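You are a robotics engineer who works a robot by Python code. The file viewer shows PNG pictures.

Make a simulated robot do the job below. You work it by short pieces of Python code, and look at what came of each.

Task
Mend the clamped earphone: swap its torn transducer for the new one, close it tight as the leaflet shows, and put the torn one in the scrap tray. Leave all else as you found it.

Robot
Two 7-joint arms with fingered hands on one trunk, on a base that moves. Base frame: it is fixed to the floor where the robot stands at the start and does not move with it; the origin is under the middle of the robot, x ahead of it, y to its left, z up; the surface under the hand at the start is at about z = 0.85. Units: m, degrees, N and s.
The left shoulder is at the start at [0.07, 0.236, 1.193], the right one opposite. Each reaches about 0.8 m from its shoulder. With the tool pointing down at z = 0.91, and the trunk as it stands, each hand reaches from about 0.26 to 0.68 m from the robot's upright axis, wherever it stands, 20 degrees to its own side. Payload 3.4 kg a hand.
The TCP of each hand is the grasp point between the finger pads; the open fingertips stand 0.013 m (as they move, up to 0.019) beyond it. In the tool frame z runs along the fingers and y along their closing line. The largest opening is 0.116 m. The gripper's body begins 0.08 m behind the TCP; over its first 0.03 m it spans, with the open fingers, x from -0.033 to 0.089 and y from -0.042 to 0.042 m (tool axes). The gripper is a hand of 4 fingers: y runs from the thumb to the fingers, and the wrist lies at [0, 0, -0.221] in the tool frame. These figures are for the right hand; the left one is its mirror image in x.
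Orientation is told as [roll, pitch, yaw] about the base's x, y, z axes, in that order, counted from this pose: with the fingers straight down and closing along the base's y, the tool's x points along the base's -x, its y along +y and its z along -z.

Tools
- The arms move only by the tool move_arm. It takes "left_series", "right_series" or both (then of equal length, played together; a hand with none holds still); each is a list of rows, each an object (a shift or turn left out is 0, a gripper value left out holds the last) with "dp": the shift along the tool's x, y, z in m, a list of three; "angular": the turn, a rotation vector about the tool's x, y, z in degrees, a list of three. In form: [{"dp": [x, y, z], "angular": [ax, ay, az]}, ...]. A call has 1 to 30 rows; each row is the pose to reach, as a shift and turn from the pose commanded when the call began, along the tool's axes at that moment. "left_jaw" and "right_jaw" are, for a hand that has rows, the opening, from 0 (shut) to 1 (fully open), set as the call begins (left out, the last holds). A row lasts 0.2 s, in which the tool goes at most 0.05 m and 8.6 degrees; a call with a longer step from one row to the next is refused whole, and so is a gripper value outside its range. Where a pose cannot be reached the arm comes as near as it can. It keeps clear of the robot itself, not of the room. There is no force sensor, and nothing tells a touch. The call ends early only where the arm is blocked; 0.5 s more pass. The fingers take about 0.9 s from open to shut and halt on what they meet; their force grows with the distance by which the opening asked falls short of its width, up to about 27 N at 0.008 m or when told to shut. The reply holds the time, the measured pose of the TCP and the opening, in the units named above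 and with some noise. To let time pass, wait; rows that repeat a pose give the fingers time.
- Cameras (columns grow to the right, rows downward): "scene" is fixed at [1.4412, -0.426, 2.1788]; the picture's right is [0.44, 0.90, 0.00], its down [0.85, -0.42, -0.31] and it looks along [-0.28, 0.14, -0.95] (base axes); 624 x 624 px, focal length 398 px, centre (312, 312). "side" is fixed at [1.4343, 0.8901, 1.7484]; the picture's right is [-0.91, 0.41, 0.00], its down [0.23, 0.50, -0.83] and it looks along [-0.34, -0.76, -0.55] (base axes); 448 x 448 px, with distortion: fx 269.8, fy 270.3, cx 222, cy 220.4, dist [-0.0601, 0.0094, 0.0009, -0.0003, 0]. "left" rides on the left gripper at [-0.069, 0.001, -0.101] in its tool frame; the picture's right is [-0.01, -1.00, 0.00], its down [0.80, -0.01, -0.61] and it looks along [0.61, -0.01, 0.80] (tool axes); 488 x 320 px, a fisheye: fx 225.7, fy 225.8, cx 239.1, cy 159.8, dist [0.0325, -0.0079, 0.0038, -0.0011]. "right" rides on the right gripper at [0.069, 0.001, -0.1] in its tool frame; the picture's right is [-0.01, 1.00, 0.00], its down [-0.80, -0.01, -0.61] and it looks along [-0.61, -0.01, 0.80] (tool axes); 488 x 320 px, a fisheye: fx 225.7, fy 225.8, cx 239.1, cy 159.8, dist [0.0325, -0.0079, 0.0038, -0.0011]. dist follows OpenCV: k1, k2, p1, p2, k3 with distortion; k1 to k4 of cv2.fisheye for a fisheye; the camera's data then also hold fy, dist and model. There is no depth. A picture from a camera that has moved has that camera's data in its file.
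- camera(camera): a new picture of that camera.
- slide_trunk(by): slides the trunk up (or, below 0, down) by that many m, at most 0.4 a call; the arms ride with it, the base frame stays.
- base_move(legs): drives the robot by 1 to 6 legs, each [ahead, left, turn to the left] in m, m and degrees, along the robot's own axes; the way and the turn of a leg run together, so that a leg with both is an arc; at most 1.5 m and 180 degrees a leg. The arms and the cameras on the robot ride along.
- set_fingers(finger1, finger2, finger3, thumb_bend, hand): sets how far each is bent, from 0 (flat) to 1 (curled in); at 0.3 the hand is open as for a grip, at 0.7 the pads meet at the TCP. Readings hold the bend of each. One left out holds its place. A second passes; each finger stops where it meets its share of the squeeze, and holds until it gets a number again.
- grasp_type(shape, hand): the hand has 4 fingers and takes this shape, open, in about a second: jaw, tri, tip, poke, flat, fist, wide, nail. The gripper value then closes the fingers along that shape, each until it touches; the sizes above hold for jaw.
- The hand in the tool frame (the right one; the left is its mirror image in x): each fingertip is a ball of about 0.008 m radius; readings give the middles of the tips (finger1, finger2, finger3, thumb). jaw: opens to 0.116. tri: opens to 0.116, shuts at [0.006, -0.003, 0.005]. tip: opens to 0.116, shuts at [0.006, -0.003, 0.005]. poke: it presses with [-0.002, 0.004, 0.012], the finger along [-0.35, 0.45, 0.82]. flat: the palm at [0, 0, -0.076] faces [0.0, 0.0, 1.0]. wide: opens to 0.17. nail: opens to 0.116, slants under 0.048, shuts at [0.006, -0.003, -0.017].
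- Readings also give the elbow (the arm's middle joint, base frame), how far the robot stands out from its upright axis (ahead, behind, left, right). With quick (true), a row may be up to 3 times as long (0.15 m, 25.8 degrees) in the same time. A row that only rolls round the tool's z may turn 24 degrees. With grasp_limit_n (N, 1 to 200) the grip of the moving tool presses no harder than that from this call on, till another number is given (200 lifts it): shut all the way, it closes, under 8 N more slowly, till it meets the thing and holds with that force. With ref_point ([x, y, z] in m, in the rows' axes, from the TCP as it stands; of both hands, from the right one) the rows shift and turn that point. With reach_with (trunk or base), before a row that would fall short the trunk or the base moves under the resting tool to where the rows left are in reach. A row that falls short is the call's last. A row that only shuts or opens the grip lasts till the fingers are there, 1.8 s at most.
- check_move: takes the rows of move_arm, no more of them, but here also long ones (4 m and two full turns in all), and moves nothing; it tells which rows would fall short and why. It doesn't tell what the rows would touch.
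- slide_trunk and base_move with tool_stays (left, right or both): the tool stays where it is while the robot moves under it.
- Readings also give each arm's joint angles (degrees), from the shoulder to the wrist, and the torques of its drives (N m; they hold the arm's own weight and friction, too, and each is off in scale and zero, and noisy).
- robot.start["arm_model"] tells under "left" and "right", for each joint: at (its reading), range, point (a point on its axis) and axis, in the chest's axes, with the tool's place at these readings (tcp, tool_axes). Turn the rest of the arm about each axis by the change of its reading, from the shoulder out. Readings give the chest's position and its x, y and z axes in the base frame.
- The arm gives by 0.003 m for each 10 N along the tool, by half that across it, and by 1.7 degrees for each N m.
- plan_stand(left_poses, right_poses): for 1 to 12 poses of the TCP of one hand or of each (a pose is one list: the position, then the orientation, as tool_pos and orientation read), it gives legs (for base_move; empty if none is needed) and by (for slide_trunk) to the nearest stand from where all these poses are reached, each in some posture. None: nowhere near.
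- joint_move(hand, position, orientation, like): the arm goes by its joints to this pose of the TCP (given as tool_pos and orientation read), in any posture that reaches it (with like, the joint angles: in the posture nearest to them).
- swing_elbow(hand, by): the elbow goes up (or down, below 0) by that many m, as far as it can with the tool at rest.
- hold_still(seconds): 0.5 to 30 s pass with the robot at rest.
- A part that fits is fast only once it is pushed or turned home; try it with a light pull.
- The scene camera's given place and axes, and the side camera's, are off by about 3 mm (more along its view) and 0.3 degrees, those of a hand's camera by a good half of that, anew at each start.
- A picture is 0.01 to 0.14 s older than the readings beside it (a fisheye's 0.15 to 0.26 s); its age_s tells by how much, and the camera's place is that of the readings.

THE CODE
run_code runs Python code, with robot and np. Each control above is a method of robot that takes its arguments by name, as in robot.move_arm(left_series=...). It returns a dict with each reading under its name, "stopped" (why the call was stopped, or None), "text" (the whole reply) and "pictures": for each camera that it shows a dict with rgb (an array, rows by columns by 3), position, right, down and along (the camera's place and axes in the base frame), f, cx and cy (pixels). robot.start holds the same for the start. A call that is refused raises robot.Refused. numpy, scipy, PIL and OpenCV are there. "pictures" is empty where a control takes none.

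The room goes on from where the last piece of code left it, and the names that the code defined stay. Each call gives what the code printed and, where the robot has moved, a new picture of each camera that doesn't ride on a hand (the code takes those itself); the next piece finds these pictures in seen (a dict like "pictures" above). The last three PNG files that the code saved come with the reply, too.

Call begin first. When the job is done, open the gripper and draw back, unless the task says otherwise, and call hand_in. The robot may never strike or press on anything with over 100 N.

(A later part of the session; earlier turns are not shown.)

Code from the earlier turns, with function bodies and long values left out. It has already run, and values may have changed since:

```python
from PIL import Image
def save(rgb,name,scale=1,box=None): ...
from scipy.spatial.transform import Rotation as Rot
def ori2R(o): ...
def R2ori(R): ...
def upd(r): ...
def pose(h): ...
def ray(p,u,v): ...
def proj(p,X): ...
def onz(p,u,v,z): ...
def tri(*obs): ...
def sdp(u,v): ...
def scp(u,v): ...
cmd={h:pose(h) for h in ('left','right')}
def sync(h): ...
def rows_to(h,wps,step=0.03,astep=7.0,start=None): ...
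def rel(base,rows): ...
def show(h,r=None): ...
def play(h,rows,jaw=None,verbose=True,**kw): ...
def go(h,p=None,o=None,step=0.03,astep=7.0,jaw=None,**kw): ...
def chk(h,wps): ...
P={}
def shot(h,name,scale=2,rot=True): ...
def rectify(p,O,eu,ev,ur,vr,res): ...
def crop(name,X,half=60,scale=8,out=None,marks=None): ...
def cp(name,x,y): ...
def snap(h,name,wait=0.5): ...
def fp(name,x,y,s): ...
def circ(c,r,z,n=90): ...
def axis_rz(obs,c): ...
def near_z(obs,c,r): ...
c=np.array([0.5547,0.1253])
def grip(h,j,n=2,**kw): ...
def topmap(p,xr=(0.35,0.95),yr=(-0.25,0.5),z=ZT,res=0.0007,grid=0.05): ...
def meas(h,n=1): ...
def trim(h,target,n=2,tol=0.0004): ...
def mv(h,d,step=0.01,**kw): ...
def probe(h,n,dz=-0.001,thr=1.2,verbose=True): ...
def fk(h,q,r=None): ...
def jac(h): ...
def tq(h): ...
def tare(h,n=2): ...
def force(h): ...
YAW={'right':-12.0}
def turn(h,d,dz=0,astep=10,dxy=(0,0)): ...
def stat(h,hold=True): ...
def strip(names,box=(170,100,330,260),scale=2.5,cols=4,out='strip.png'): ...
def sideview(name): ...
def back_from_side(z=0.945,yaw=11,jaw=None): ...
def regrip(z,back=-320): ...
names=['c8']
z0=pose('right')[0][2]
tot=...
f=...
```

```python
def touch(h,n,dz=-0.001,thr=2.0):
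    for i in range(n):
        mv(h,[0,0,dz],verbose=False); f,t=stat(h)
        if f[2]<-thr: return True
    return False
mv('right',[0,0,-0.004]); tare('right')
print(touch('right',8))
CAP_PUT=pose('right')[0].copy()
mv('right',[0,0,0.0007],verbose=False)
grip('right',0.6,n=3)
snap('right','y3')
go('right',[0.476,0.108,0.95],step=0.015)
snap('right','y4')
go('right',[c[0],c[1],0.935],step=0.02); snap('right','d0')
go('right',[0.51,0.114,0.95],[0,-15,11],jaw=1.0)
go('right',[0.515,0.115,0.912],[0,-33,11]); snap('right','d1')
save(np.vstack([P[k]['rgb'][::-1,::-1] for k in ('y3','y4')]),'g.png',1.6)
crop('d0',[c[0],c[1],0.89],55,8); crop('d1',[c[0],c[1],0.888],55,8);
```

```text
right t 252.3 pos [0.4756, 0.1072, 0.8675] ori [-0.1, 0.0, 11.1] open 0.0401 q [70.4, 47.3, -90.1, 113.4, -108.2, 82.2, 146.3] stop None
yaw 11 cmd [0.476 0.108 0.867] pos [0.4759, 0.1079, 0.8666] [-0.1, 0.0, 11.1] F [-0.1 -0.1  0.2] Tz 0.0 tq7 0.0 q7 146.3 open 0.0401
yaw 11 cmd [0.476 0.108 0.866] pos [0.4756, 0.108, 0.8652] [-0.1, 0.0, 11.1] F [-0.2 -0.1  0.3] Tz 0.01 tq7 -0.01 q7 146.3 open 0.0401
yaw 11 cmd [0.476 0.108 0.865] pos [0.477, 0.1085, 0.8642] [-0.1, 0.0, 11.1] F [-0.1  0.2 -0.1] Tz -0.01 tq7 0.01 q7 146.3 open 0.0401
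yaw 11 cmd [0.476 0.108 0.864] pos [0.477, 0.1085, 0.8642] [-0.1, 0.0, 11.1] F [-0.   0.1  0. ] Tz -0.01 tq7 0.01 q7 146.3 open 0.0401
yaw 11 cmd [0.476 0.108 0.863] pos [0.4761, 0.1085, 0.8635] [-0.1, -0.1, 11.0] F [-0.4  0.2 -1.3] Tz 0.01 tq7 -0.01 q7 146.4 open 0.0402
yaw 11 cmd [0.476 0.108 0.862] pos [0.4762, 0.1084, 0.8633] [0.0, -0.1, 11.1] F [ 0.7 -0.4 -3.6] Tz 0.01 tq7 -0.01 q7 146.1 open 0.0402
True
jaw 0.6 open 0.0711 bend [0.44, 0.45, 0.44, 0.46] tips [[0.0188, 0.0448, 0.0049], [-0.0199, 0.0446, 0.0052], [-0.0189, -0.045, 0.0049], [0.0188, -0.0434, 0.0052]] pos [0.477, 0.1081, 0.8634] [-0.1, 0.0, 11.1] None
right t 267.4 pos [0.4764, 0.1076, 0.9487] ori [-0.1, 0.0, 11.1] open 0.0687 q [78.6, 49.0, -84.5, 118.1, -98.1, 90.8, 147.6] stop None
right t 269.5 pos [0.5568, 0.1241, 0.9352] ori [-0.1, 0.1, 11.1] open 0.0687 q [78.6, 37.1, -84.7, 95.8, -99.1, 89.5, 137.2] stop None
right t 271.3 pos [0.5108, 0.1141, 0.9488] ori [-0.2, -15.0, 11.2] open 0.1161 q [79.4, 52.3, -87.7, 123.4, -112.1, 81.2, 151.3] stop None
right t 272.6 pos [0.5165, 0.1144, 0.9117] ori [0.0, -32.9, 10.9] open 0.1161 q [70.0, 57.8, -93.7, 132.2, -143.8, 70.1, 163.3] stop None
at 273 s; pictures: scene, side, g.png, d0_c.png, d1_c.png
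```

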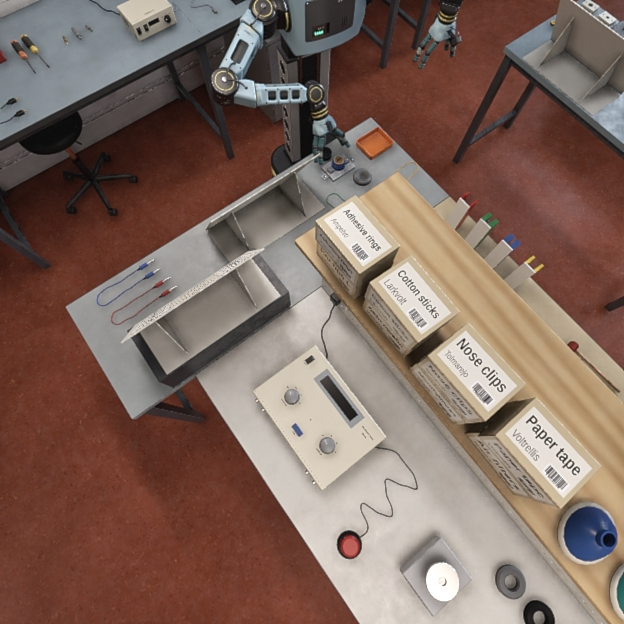

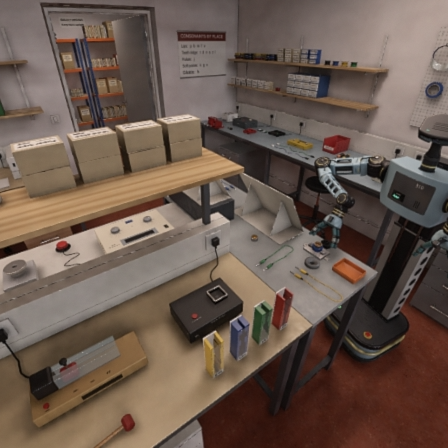

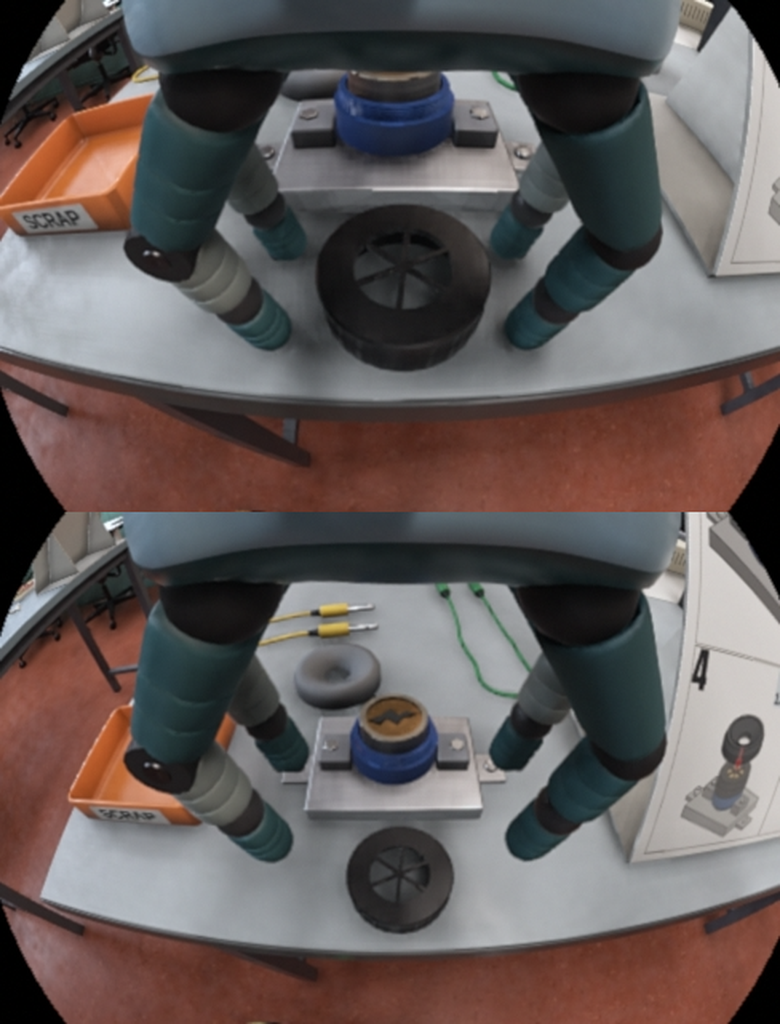

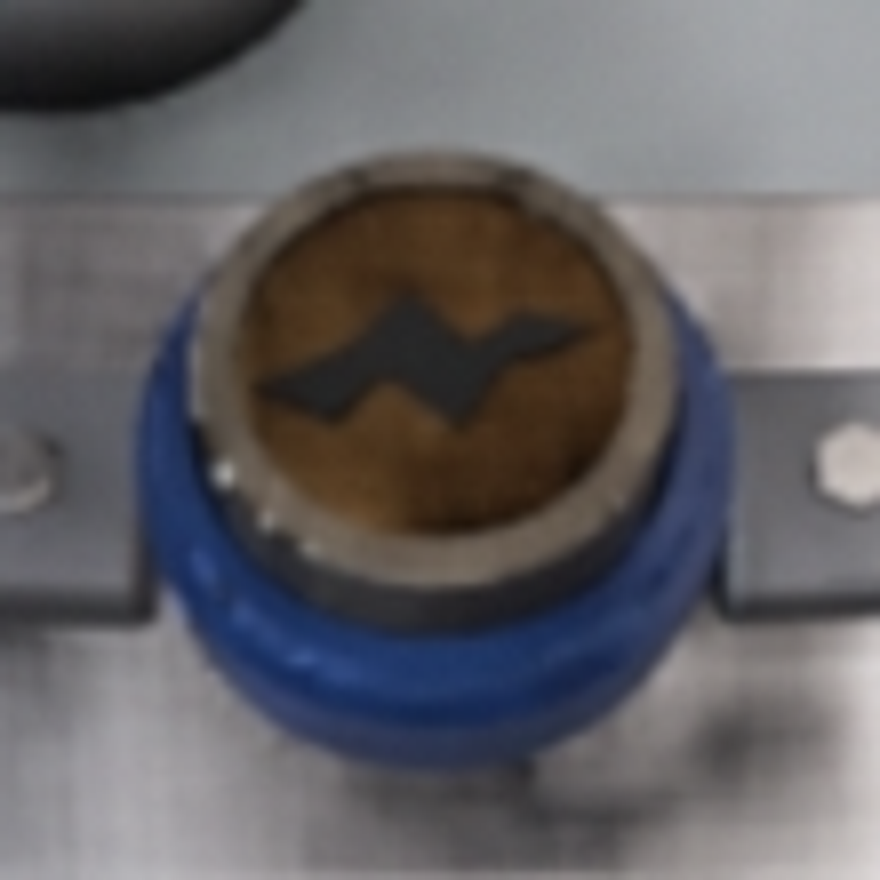

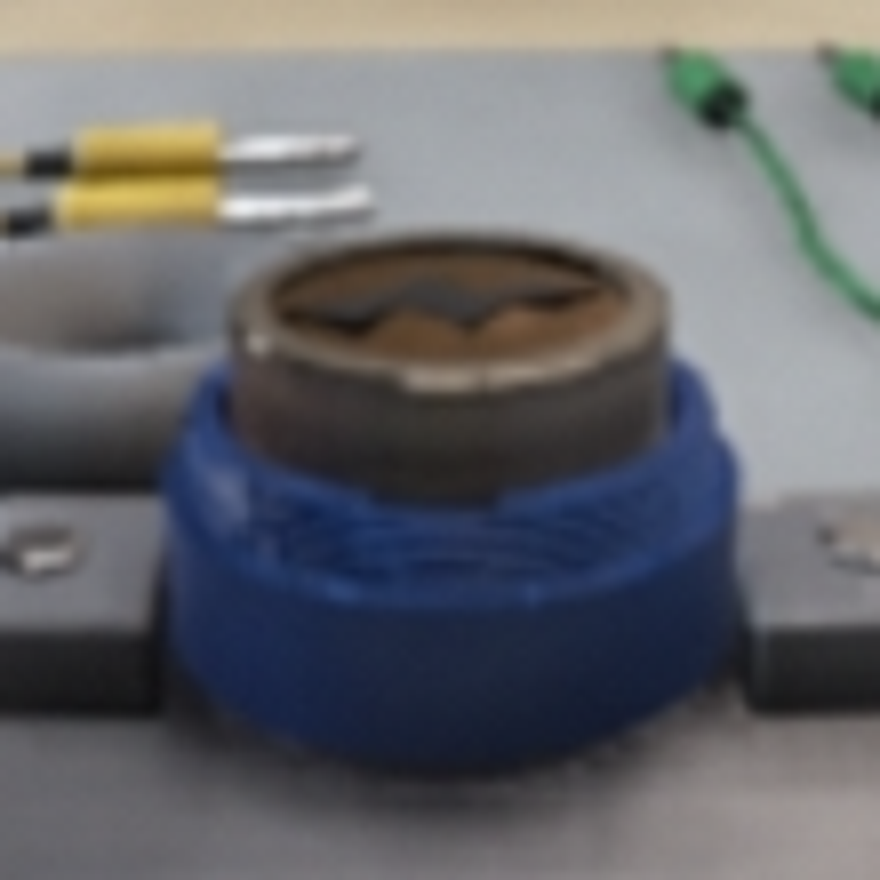

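```python
print('tear tip',tri(cp('d0',460,428),cp('d1',466,328)),tri(cp('d0',255,388),cp('d1',280,320)))
for nme,xy in dict(L=(229,330),R=(668,315),neckL=(190,410),neckR=(716,405),shL=(162,490),shR=(741,480)).items(): print(nme,axis_rz(cp('d1',*xy),c))
print('top front',near_z(cp('d1',450,385),c,0.020),'neck inner',near_z(cp('d1',450,505),c,0.021),'shoulder',near_z(cp('d1',450,603),c,0.027))
mk=[(circ(c,0.0198,0.9015),(255,0,0)),(circ(c,0.021,0.8925),(0,255,0)),(circ(c,0.0238,0.8925),(0,255,0)),(circ(c,0.027,0.886),(255,255,0))]
a=crop('d0',[c[0],c[1],0.89],50,7,marks=mk); b=crop('d1',[c[0],c[1],0.888],50,7,marks=mk); save(np.hstack([a,b]),'cmp.png')
```

```text
tear tip (array([0.5511, 0.1223, 0.9003]), [0.0005, 0.0005]) (array([0.5517, 0.1397, 0.8998]), [0.0005, 0.0005])
L (np.float64(0.018664455555835468), np.float64(0.8997459175970318), array([0.5486, 0.1429, 0.8997]))
R (np.float64(0.02095890147252887), np.float64(0.9007870275306668), array([0.5563, 0.1044, 0.9008]))
neckL (np.float64(0.02264135729723216), np.float64(0.8924486324204551), array([0.5467, 0.1465, 0.8924]))
neckR (np.float64(0.02560301957715626), np.float64(0.8925425880544015), array([0.5558, 0.0997, 0.8925]))
shL (np.float64(0.02575971282455401), np.float64(0.8848886405589006), array([0.5451, 0.1492, 0.8849]))
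shR (np.float64(0.028241263008447138), np.float64(0.8853843495218366), array([0.5554, 0.0971, 0.8854]))
top front 0.9015514344799196 neck inner 0.8913614759826637 shoulder 0.8855991595791721
at 273 s; pictures: d0_c.png, d1_c.png, cmp.png
```

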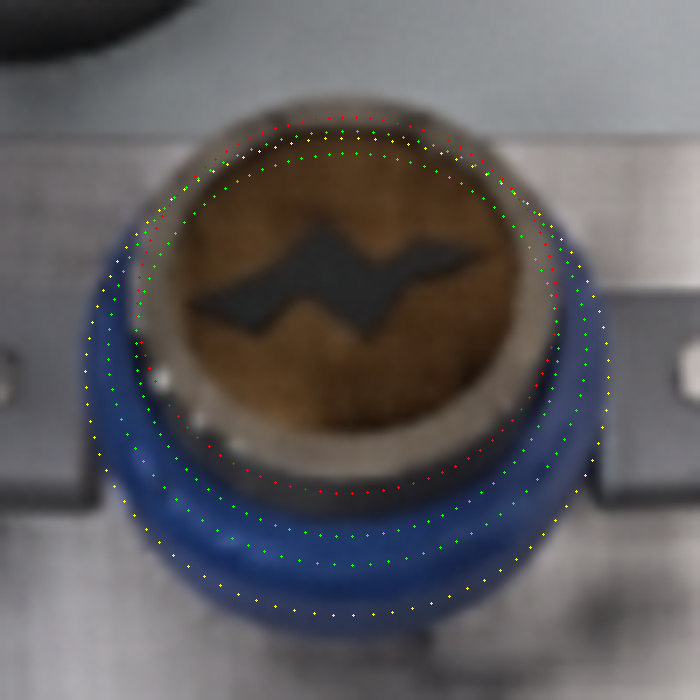

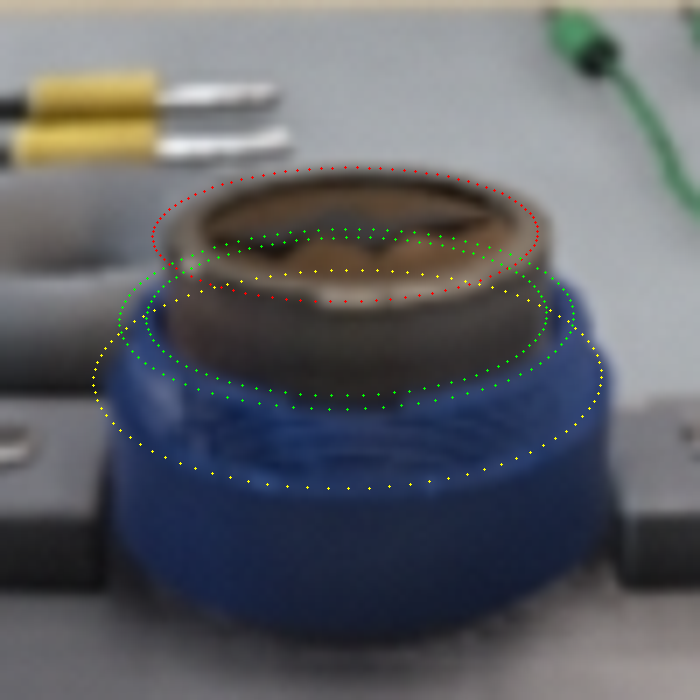

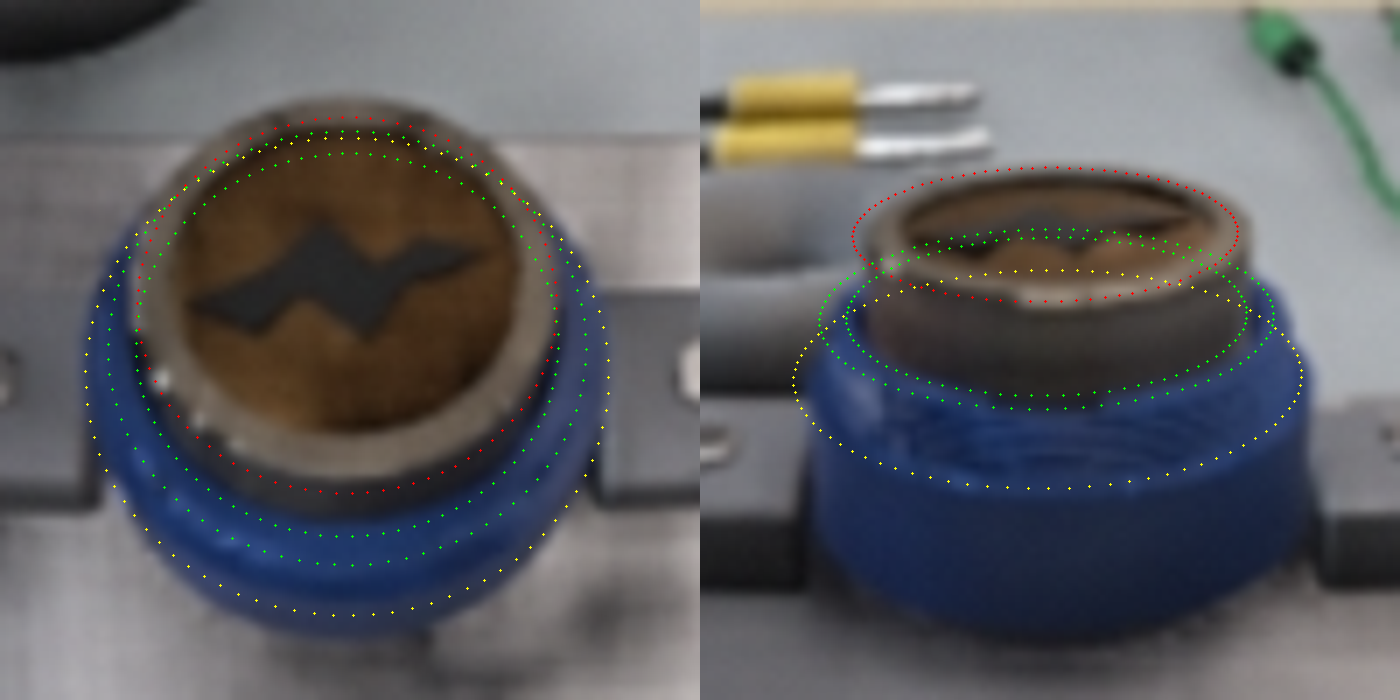

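```python
go('right',[0.51,0.114,0.95],[0,-15,11])
go('right',[0.555,0.1252,0.94],[0,0,11],jaw=0.42); YAW['right']=11
go('right',[0.555,0.1252,0.912],step=0.01); tare('right')
go('right',[0.555,0.1252,0.904],step=0.004); stat('right')
trim('right',[0.555,0.1252,0.904],n=1,tol=0.001); stat('right')
snap('right','d2',0)
grip('right',0.0,n=3,grasp_limit_n=10); stat('right')
snap('right','d3',0)
strip(['d2','d3'],cols=2,scale=4)
```

```text
right t 274.2 pos [0.5106, 0.1129, 0.9493] ori [0.1, -14.9, 11.3] open 0.1161 q [78.1, 52.4, -86.3, 123.4, -112.3, 81.6, 150.7] stop None
right t 275.5 pos [0.5558, 0.1249, 0.9411] ori [0.0, 0.0, 11.2] open 0.0534 q [79.6, 37.6, -85.1, 96.6, -98.5, 89.3, 137.6] stop None
right t 276.7 pos [0.5556, 0.1266, 0.9112] ori [0.0, -0.1, 11.2] open 0.0482 q [76.9, 37.1, -86.7, 95.6, -101.0, 86.3, 137.4] stop None
right t 278.5 pos [0.5557, 0.1267, 0.9041] ori [0.0, -0.1, 11.2] open 0.0482 q [76.3, 36.7, -87.1, 94.9, -101.6, 85.5, 137.2] stop None
yaw 11 cmd [0.555  0.1252 0.904 ] pos [0.5558, 0.1266, 0.904] [0.0, -0.1, 11.2] F [ 0.  -0.2 -0.2] Tz -0.02 tq7 0.01 q7 137.2 open 0.0482
right t 279.5 pos [0.5557, 0.1252, 0.9044] ori [0.0, -0.1, 11.2] open 0.0482 q [76.2, 37.1, -87.0, 95.4, -101.6, 85.5, 137.3] stop None
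yaw 11 cmd [0.5542 0.1238 0.904 ] pos [0.5555, 0.1252, 0.9044] [0.0, 0.0, 11.2] F [-0.1  0.2 -0.2] Tz -0.0 tq7 -0.01 q7 137.3 open 0.0482
jaw 0.0 open 0.0201 bend [0.63, 0.62, 0.63, 0.64] tips [[0.0194, 0.0184, 0.005], [-0.0187, 0.0184, 0.0049], [-0.0194, -0.0178, 0.0047], [0.0193, -0.0164, 0.004]] pos [0.5544, 0.125, 0.9045] [0.0, -0.2, 11.2] None
yaw 11 cmd [0.5542 0.1238 0.904 ] pos [0.5544, 0.125, 0.9045] [0.0, -0.1, 11.2] F [-0.6 -1.6 -0.7] Tz -0.04 tq7 0.03 q7 137.1 open 0.0202
at 282 s; pictures: scene, side, strip.png
```

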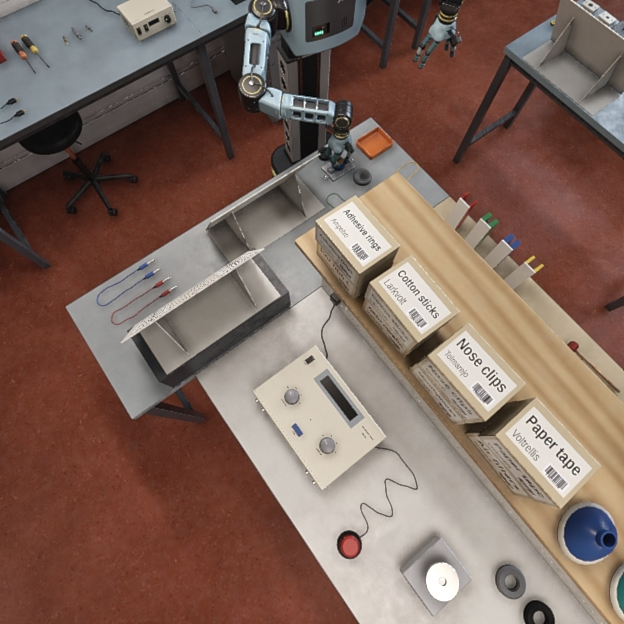

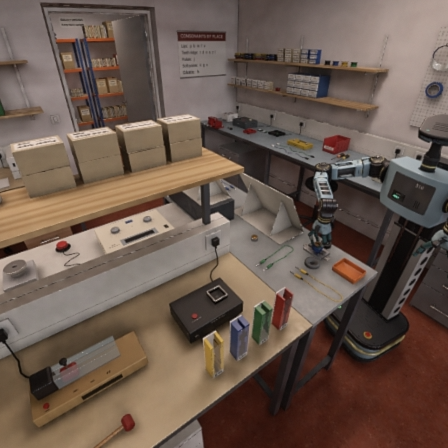

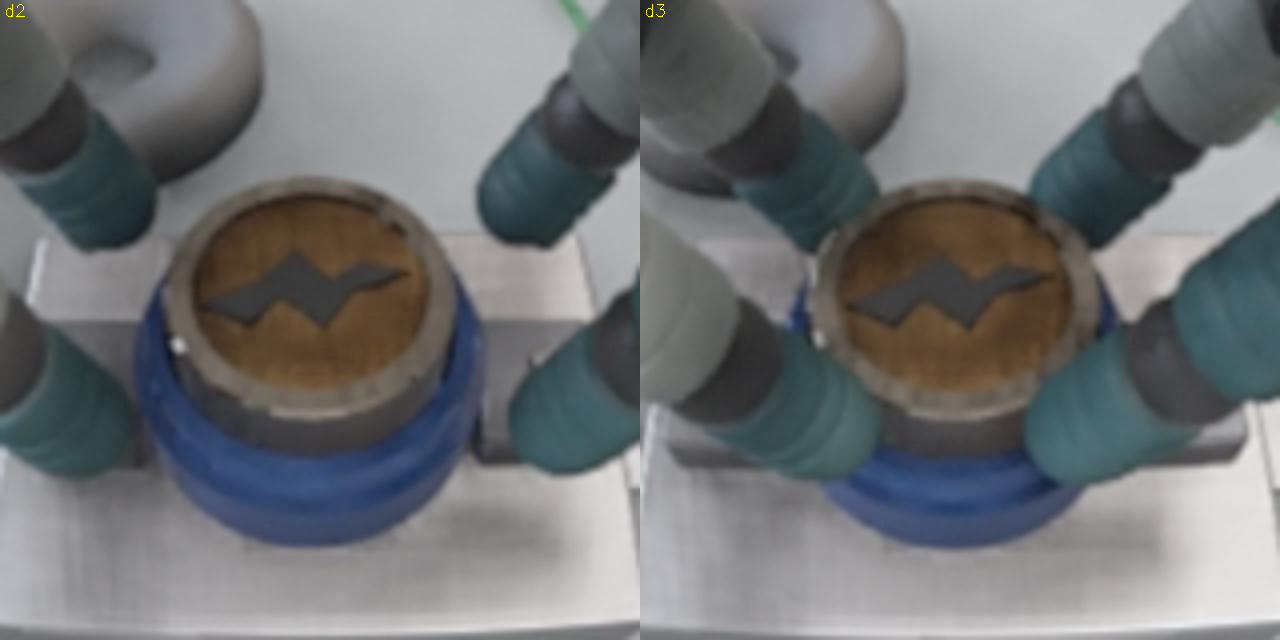

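```python
mv('right',[0.0003,0.0006,0],verbose=False); stat('right'); snap('right','d4',0)
REF=[]
for i,dz in enumerate([0.002,0.002,0.004,0.004,0.004,0.005,0.006]):
    mv('right',[0,0,dz],step=0.002,verbose=False); f,t=stat('right'); snap('right','l%d'%i,0); REF.append((cmd['right'][0].copy(),pose('right')[0]))
    if np.linalg.norm(f)>7: break
strip(['d4']+['l%d'%k for k in range(i+1)],cols=4,scale=2.2)
```

```text
yaw 11 cmd [0.5545 0.1244 0.904 ] pos [0.5545, 0.125, 0.9045] [0.0, -0.1, 11.2] F [ 1.6 -0.5 -1.5] Tz -0.05 tq7 0.04 q7 137.0 open 0.0202
yaw 11 cmd [0.5545 0.1244 0.906 ] pos [0.5545, 0.125, 0.9046] [0.0, -0.1, 11.2] F [ 2.4 -1.3  3.5] Tz -0.06 tq7 0.05 q7 137.1 open 0.0202
yaw 11 cmd [0.5545 0.1244 0.908 ] pos [0.5546, 0.1247, 0.9049] [0.1, -0.1, 11.3] F [ 0.9 -3.4  8.5] Tz -0.08 tq7 0.07 q7 137.2 open 0.0201
at 285 s; pictures: scene, side, strip.png
```

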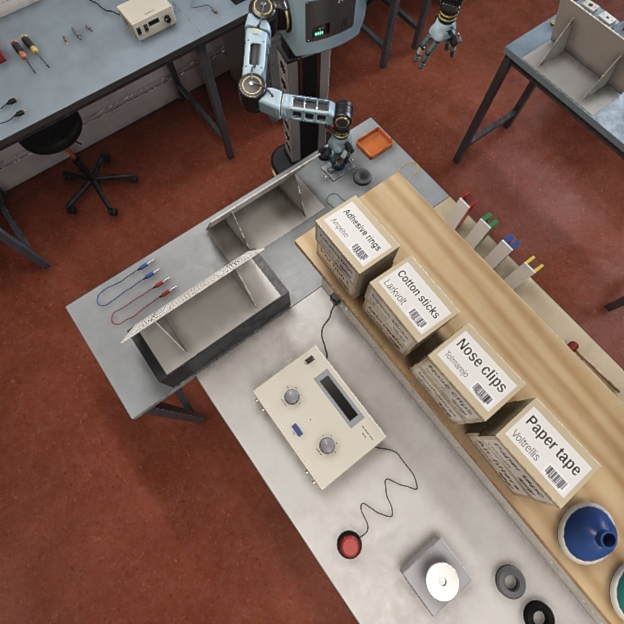

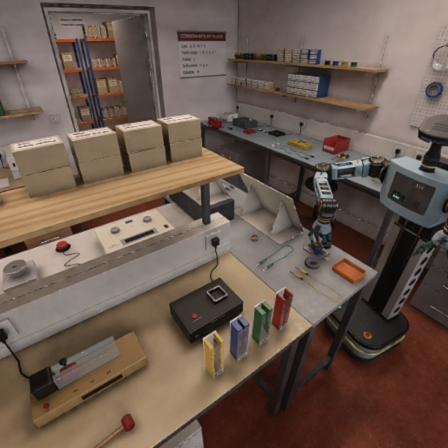

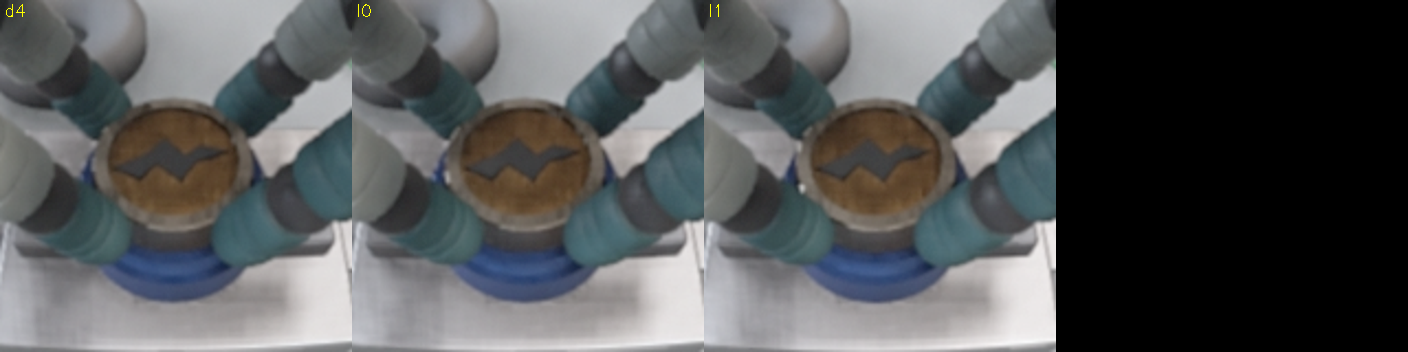

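```python
grip('right',0.0,n=2,grasp_limit_n=20); stat('right')
z0=pose('right')[0][2]
for i in range(5):
    mv('right',[0,0,0.001],verbose=False); f,t=stat('right')
    if np.linalg.norm(f)>20 or pose('right')[0][2]>z0+0.003: break
snap('right','l2',0); strip(['d4','l2'],cols=2,scale=4)
```

```text
jaw 0.0 open 0.0203 bend [0.63, 0.62, 0.63, 0.64] tips [[0.0194, 0.0184, 0.005], [-0.0187, 0.0184, 0.0049], [-0.0194, -0.0176, 0.0046], [0.0201, -0.015, 0.0042]] pos [0.5546, 0.1246, 0.9049] [0.1, -0.2, 11.4] None
yaw 11 cmd [0.5545 0.1244 0.908 ] pos [0.5546, 0.1246, 0.9049] [0.1, -0.1, 11.4] F [ 0.7 -3.1  8.3] Tz -0.1 tq7 0.09 q7 137.1 open 0.0203
yaw 11 cmd [0.5545 0.1244 0.909 ] pos [0.5546, 0.1246, 0.9049] [0.0, -0.2, 11.3] F [-1.6 -3.7 11. ] Tz -0.09 tq7 0.08 q7 137.3 open 0.0203
yaw 11 cmd [0.5545 0.1244 0.91  ] pos [0.5546, 0.1246, 0.9049] [0.1, -0.1, 11.4] F [ 0.5 -4.6 13.3] Tz -0.07 tq7 0.06 q7 137.2 open 0.0201
yaw 11 cmd [0.5545 0.1244 0.911 ] pos [0.5546, 0.1246, 0.9049] [0.1, -0.1, 11.4] F [ 0.5 -4.6 13.1] Tz -0.09 tq7 0.08 q7 137.2 open 0.0201
yaw 11 cmd [0.5545 0.1244 0.912 ] pos [0.5547, 0.1245, 0.905] [0.1, 0.0, 11.4] F [ 0.7 -4.8 15.5] Tz -0.08 tq7 0.07 q7 137.2 open 0.02
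!! short 0.008004998438475804 0.40000000000000163 ['clock: 290.2', "right joints allow a turn about the tool's z of: [30.0, -310.0]", 'trunk travel left (down, up): [-0.714, 0.226]', 'robot x, y, heading: [0.0721, 0.2592, 0.2]', 'stands out: [0.534, 0.263, 0.57, 0.443]', 'chest position: [0.0739, 0.2603, 1.2102]', 'chest axes: [[1.0, 0.0013, -0.0043], [-0.0013, 1.0, -0.001], [0.0043, 0.001, 1.0]]']
yaw 11 cmd [0.5547 0.1246 0.905 ] pos [0.5547, 0.1246, 0.905] [0.0, 0.0, 11.4] F [ 1.4 -3.6 17.3] Tz -0.08 tq7 0.07 q7 137.2 open 0.02
at 291 s; pictures: scene, side, strip.png
```

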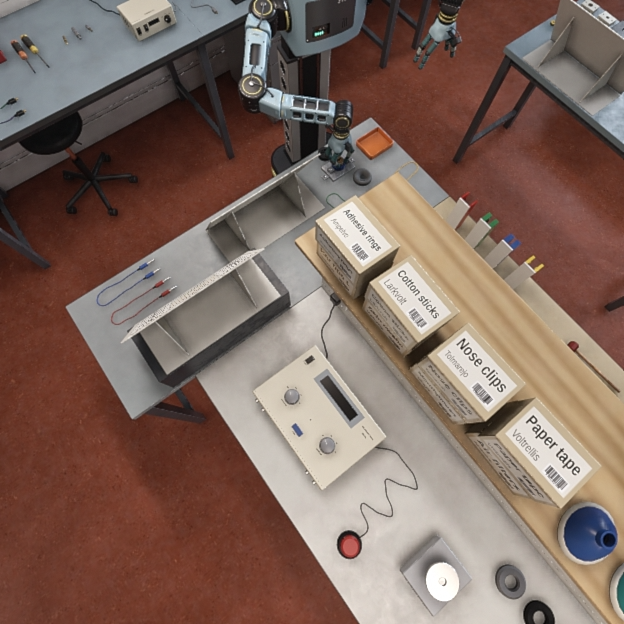

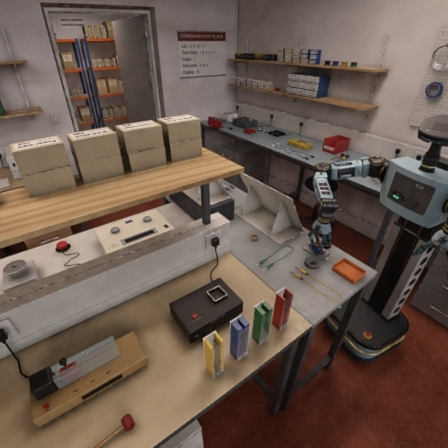

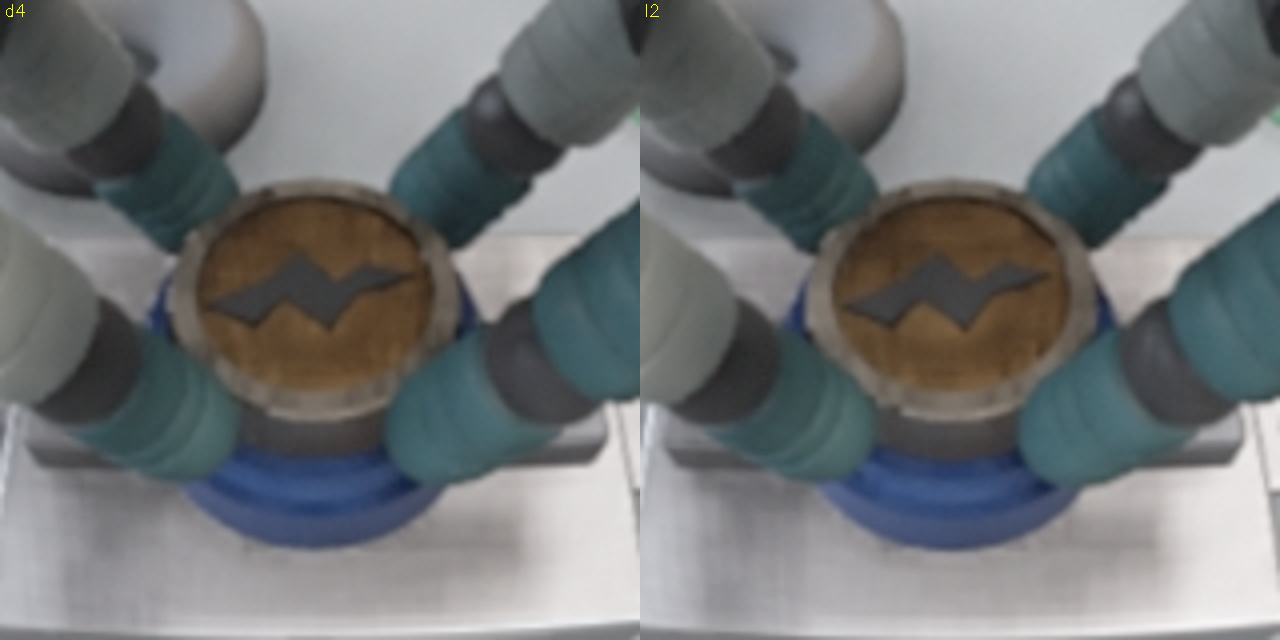

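```python
cmd['right']=(np.array([0.5545,0.1244,0.913]),ori2R([0,0,11]))
def play(h,rows,jaw=None,verbose=True,tol=0.015,**kw):
    for i in range(0,len(rows),30):
        ch=rows[i:i+30]
        a={h+'_series':rel(cmd[h],ch)}
        if jaw is not None: a[h+'_jaw']=jaw
        r=upd(robot.move_arm(**a,**kw))
        cmd[h]=ch[-1]
        p,R=pose(h)
        err=np.linalg.norm(p-ch[-1][0]); ae=np.degrees(Rot.from_matrix(R.T@ch[-1][1]).magnitude())
        if r['stopped'] or err>tol or ae>5:
            print('!! short',err,ae,r['stopped'],[x for x in r['text'].split('\n') if not x.startswith(('left_','right_'))]); sync(h); break
    if verbose: show(h)
    return r
mv('right',[0,0.0006,-0.0065],step=0.003,verbose=False); stat('right')
names=['l2']
for i in range(4):
    turn('right',2); f,t=stat('right'); snap('right','m%d'%i,0); names.append('m%d'%i)
    if abs(t)>0.3: break
strip(names,cols=3,scale=2.5)
```

```text
yaw 11 cmd [0.5545 0.125  0.9065] pos [0.5547, 0.1247, 0.905] [-0.2, 0.0, 11.2] F [-0.6 -0.1  3.8] Tz -0.26 tq7 0.24 q7 137.2 open 0.0201
yaw 13 cmd [0.5545 0.125  0.9065] pos [0.5542, 0.1251, 0.9055] [-0.1, 0.2, 12.6] F [ 1.7 -1.5  4.1] Tz 0.16 tq7 -0.18 q7 135.7 open 0.02
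yaw 15 cmd [0.5545 0.125  0.9065] pos [0.5546, 0.1256, 0.9055] [-0.1, 0.2, 14.1] F [-1.4 -1.6  4.4] Tz 0.38 tq7 -0.4 q7 134.3 open 0.02
at 294 s; pictures: scene, side, strip.png
```

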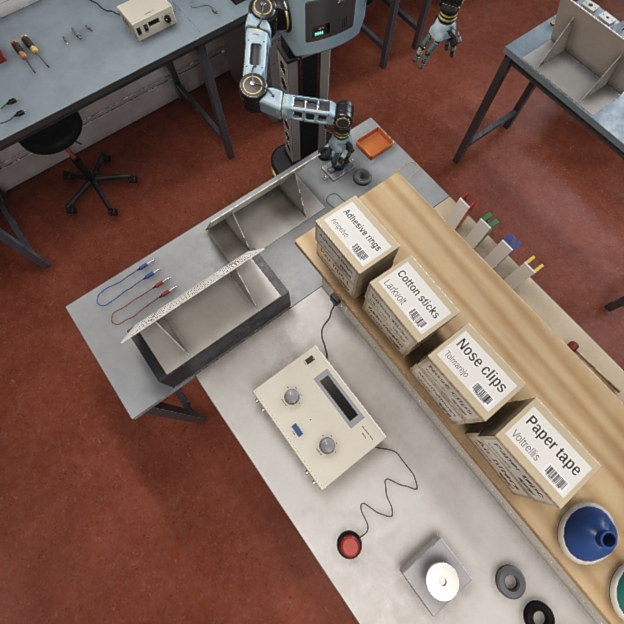

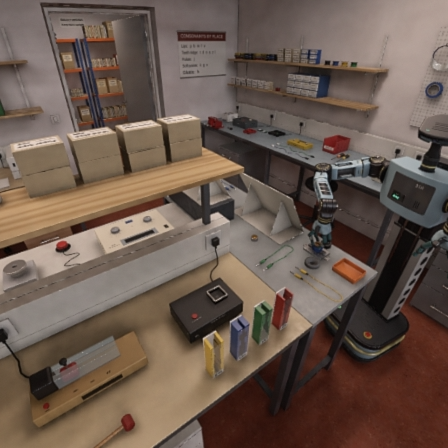

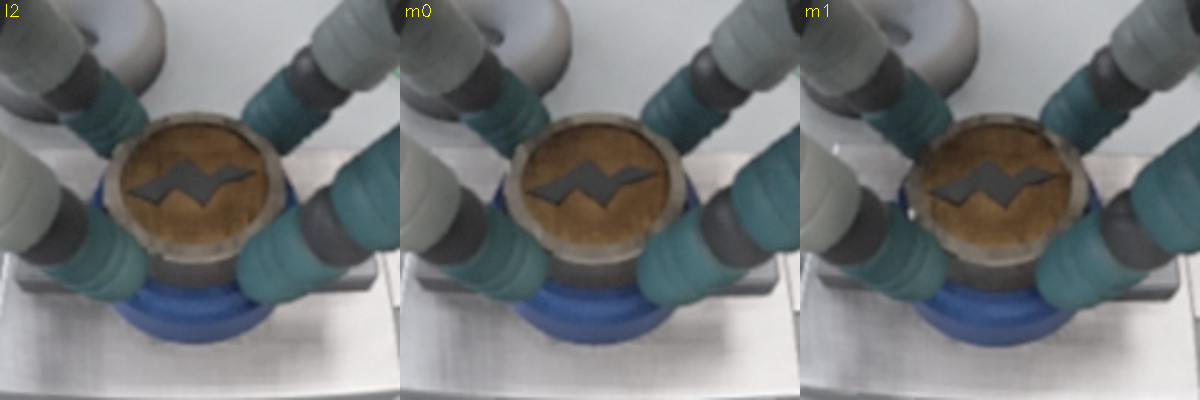

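```python
turn('right',-3,dz=-0.0015); stat('right')
grip('right',0.7,n=2)
go('right',[0.555,0.1252,0.925],[0,0,11],step=0.01); YAW['right']=11
ims=[]
for i in range(4):
    if i: turn('right',90,astep=18)
    snap('right','a%d'%i)
    ims.append(crop('a%d'%i,[c[0],c[1],0.888],56,6)); ims[-1]=(255*(ims[-1]/255.)**0.7).astype(np.uint8)
Image.fromarray(np.vstack([np.hstack(ims[:2]),np.hstack(ims[2:])])).save('k.png')
turn('right',-135,astep=18);turn('right',-135,astep=18)
```

```text
yaw 12 cmd [0.5545 0.125  0.905 ] pos [0.5544, 0.1253, 0.9055] [0.0, 0.2, 12.8] F [-0.4 -2.7 -1.4] Tz -0.55 tq7 0.53 q7 135.2 open 0.0199
jaw 0.7 open 0.0816 bend [0.42, 0.42, 0.42, 0.42] tips [[0.0191, 0.0495, 0.004], [-0.0191, 0.049, 0.0057], [-0.0192, -0.049, 0.0045], [0.0197, -0.049, 0.0037]] pos [0.555, 0.124, 0.9051] [-0.1, 0.0, 12.0] None
right t 298.0 pos [0.5551, 0.1248, 0.9231] ori [-0.1, 0.2, 11.1] open 0.0816 q [79.6, 37.4, -88.0, 95.8, -98.7, 86.6, 137.6] stop None
at 309 s; pictures: scene, side, a2_c.png, a3_c.png, k.png
```

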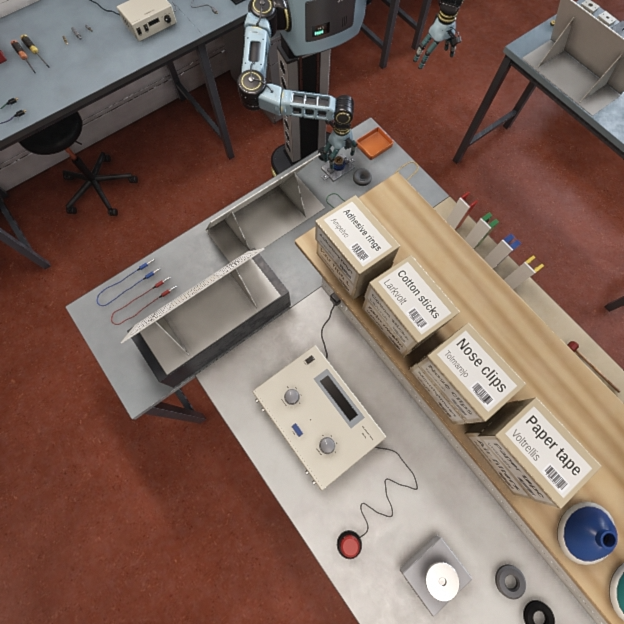

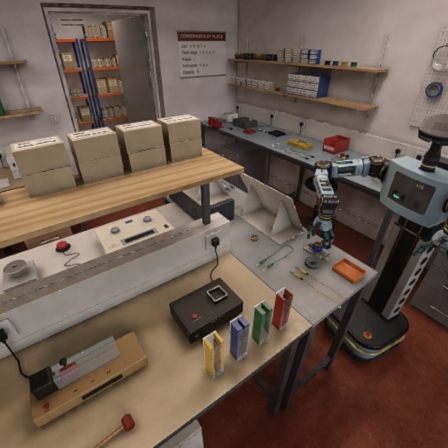

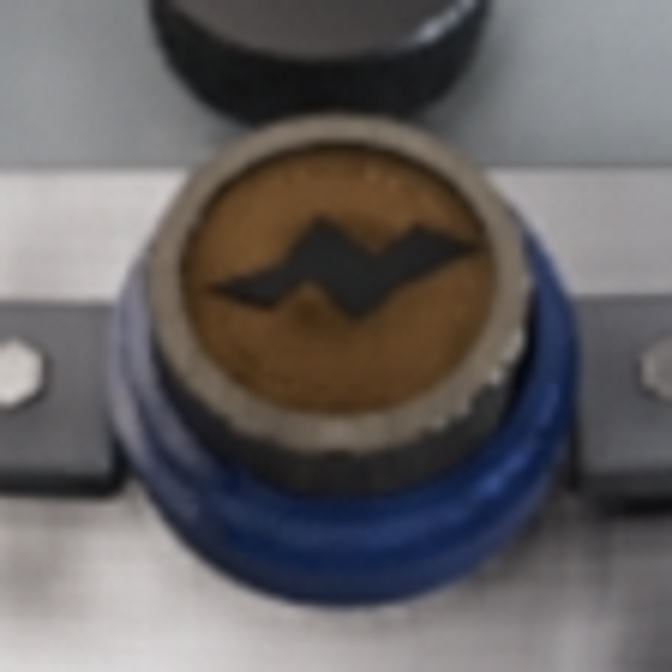

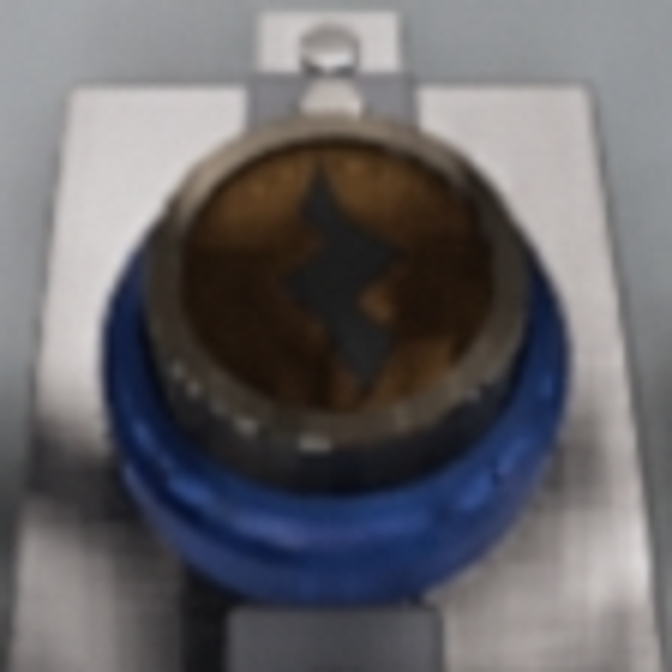

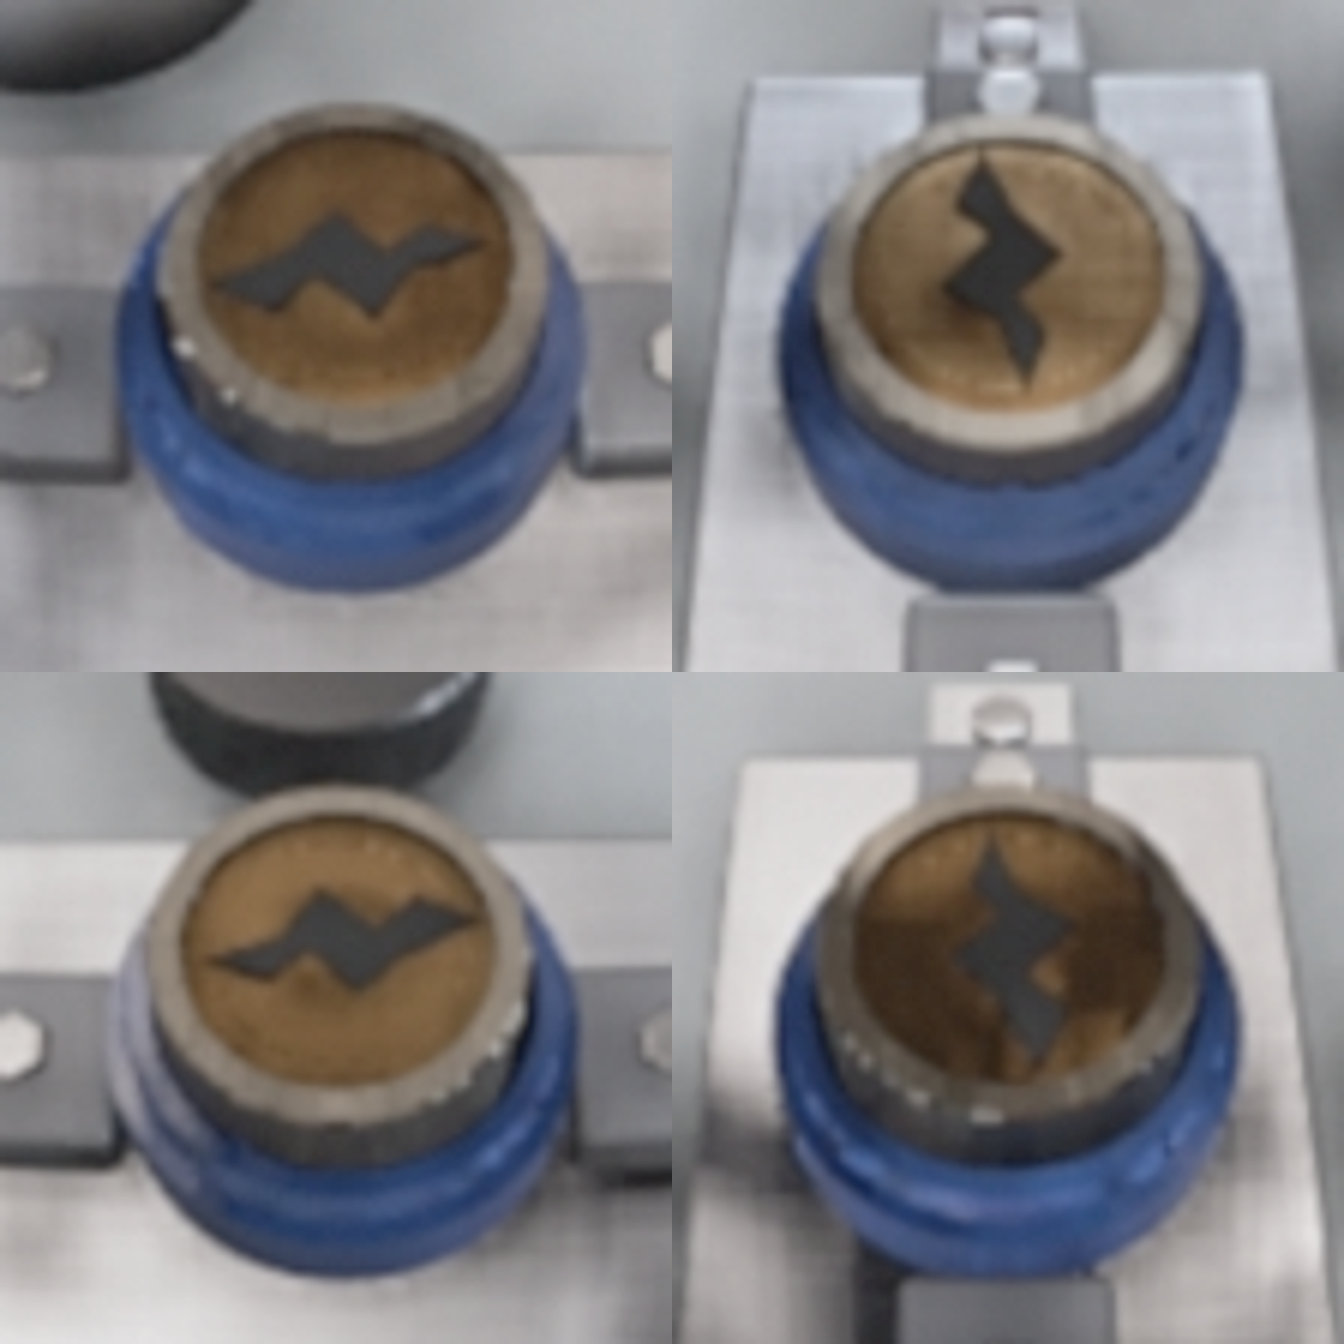

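```python
def tear_angle(name):
    a=rectify(P[name],np.array([c[0],c[1],0.9005]),np.array([0,-1.,0]),np.array([1.,0,0]),(-0.025,0.025),(-0.025,0.025),0.000125)
    return a
go('right',[0.555,0.1252,0.925],[0,0,11],jaw=0.42); YAW['right']=11
go('right',[0.555,0.1252,0.912],step=0.01); tare('right')
go('right',[0.555,0.1250,0.9038],step=0.004); stat('right'); snap('right','d5',0)
grip('right',0.0,n=3,grasp_limit_n=200); f,t=stat('right')
mv('right',[-f[0]*0.00015,-f[1]*0.00015,0],verbose=False); f,t=stat('right'); snap('right','d6',0)
z0=pose('right')[0][2]; zc0=cmd['right'][0][2]
for i in range(9):
    mv('right',[-f[0]*0.0001,-f[1]*0.0001,0.0015],verbose=False,tol=0.03); f,t=stat('right')
    if np.linalg.norm(f)>27 or pose('right')[0][2]>z0+0.003: break
snap('right','l3',0); strip(['d5','d6','l3'],cols=3,scale=3)
save(np.hstack([tear_angle(k) for k in ('d2','m1','d5')]),'tear.png')
```

```text
right t 310.6 pos [0.555, 0.1251, 0.9257] ori [0.0, 0.0, 11.2] open 0.0478 q [79.5, 37.3, -87.8, 95.8, -98.8, 86.6, 137.5] stop None
right t 311.5 pos [0.5548, 0.127, 0.9134] ori [0.0, 0.1, 11.2] open 0.048 q [78.4, 37.0, -88.5, 95.3, -99.8, 85.3, 137.4] stop None
right t 313.5 pos [0.5552, 0.1247, 0.9037] ori [0.0, 0.0, 11.2] open 0.048 q [77.6, 36.9, -88.9, 94.9, -100.5, 84.4, 137.3] stop None
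yaw 11 cmd [0.555  0.125  0.9038] pos [0.5549, 0.125, 0.9037] [0.0, 0.0, 11.2] F [-0.1  0.4 -0.3] Tz -0.01 tq7 0.0 q7 137.3 open 0.048
jaw 0.0 open 0.0206 bend [0.63, 0.63, 0.63, 0.63] tips [[0.019, 0.0179, 0.0057], [-0.019, 0.018, 0.0047], [-0.0185, -0.018, 0.0051], [0.0192, -0.0157, 0.0036]] pos [0.5559, 0.126, 0.9056] [0.1, -0.2, 11.3] None
yaw 11 cmd [0.555  0.125  0.9038] pos [0.5559, 0.126, 0.9056] [0.1, -0.2, 11.3] F [-0.5 -0.8 -1.4] Tz -0.03 tq7 0.02 q7 137.3 open 0.0206
yaw 11 cmd [0.5551 0.1251 0.9038] pos [0.5559, 0.126, 0.9056] [0.1, -0.2, 11.3] F [-0.5 -0.8 -1.7] Tz -0.05 tq7 0.04 q7 137.3 open 0.0206
yaw 11 cmd [0.5551 0.1252 0.9053] pos [0.5559, 0.126, 0.9056] [0.0, -0.2, 11.3] F [-1.2 -0.   1.5] Tz -0.06 tq7 0.05 q7 137.4 open 0.0206
yaw 11 cmd [0.5552 0.1252 0.9068] pos [0.5559, 0.126, 0.9057] [0.1, -0.1, 11.4] F [ 2.4 -0.4  4.2] Tz -0.05 tq7 0.04 q7 137.2 open 0.0209
yaw 11 cmd [0.555  0.1252 0.9083] pos [0.5559, 0.126, 0.9057] [0.1, -0.1, 11.4] F [ 0.6 -0.4 10.1] Tz -0.08 tq7 0.07 q7 137.4 open 0.0209
yaw 11 cmd [0.5549 0.1253 0.9098] pos [0.556, 0.126, 0.9057] [0.1, 0.2, 11.4] F [ 2.7 -1.  12.6] Tz -0.08 tq7 0.07 q7 137.3 open 0.0208
yaw 11 cmd [0.5547 0.1254 0.9113] pos [0.556, 0.126, 0.9058] [0.0, 0.2, 11.4] F [ 1.8 -1.1 18.8] Tz -0.11 tq7 0.1 q7 137.5 open 0.0206
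yaw 11 cmd [0.5545 0.1255 0.9128] pos [0.556, 0.126, 0.9058] [0.0, 0.2, 11.4] F [ 1.7 -1.3 21.3] Tz -0.12 tq7 0.11 q7 137.6 open 0.0206
yaw 11 cmd [0.5543 0.1256 0.9143] pos [0.556, 0.126, 0.9059] [0.0, 0.2, 11.5] F [ 1.8 -1.6 23.5] Tz -0.12 tq7 0.11 q7 137.6 open 0.0205
yaw 11 cmd [0.5541 0.1258 0.9158] pos [0.5538, 0.1258, 0.9057] [0.0, 0.3, 11.5] F [ 1.5  0.8 29. ] Tz -0.16 tq7 0.15 q7 137.8 open 0.0201
at 325 s; pictures: scene, side, strip.png, tear.png
```

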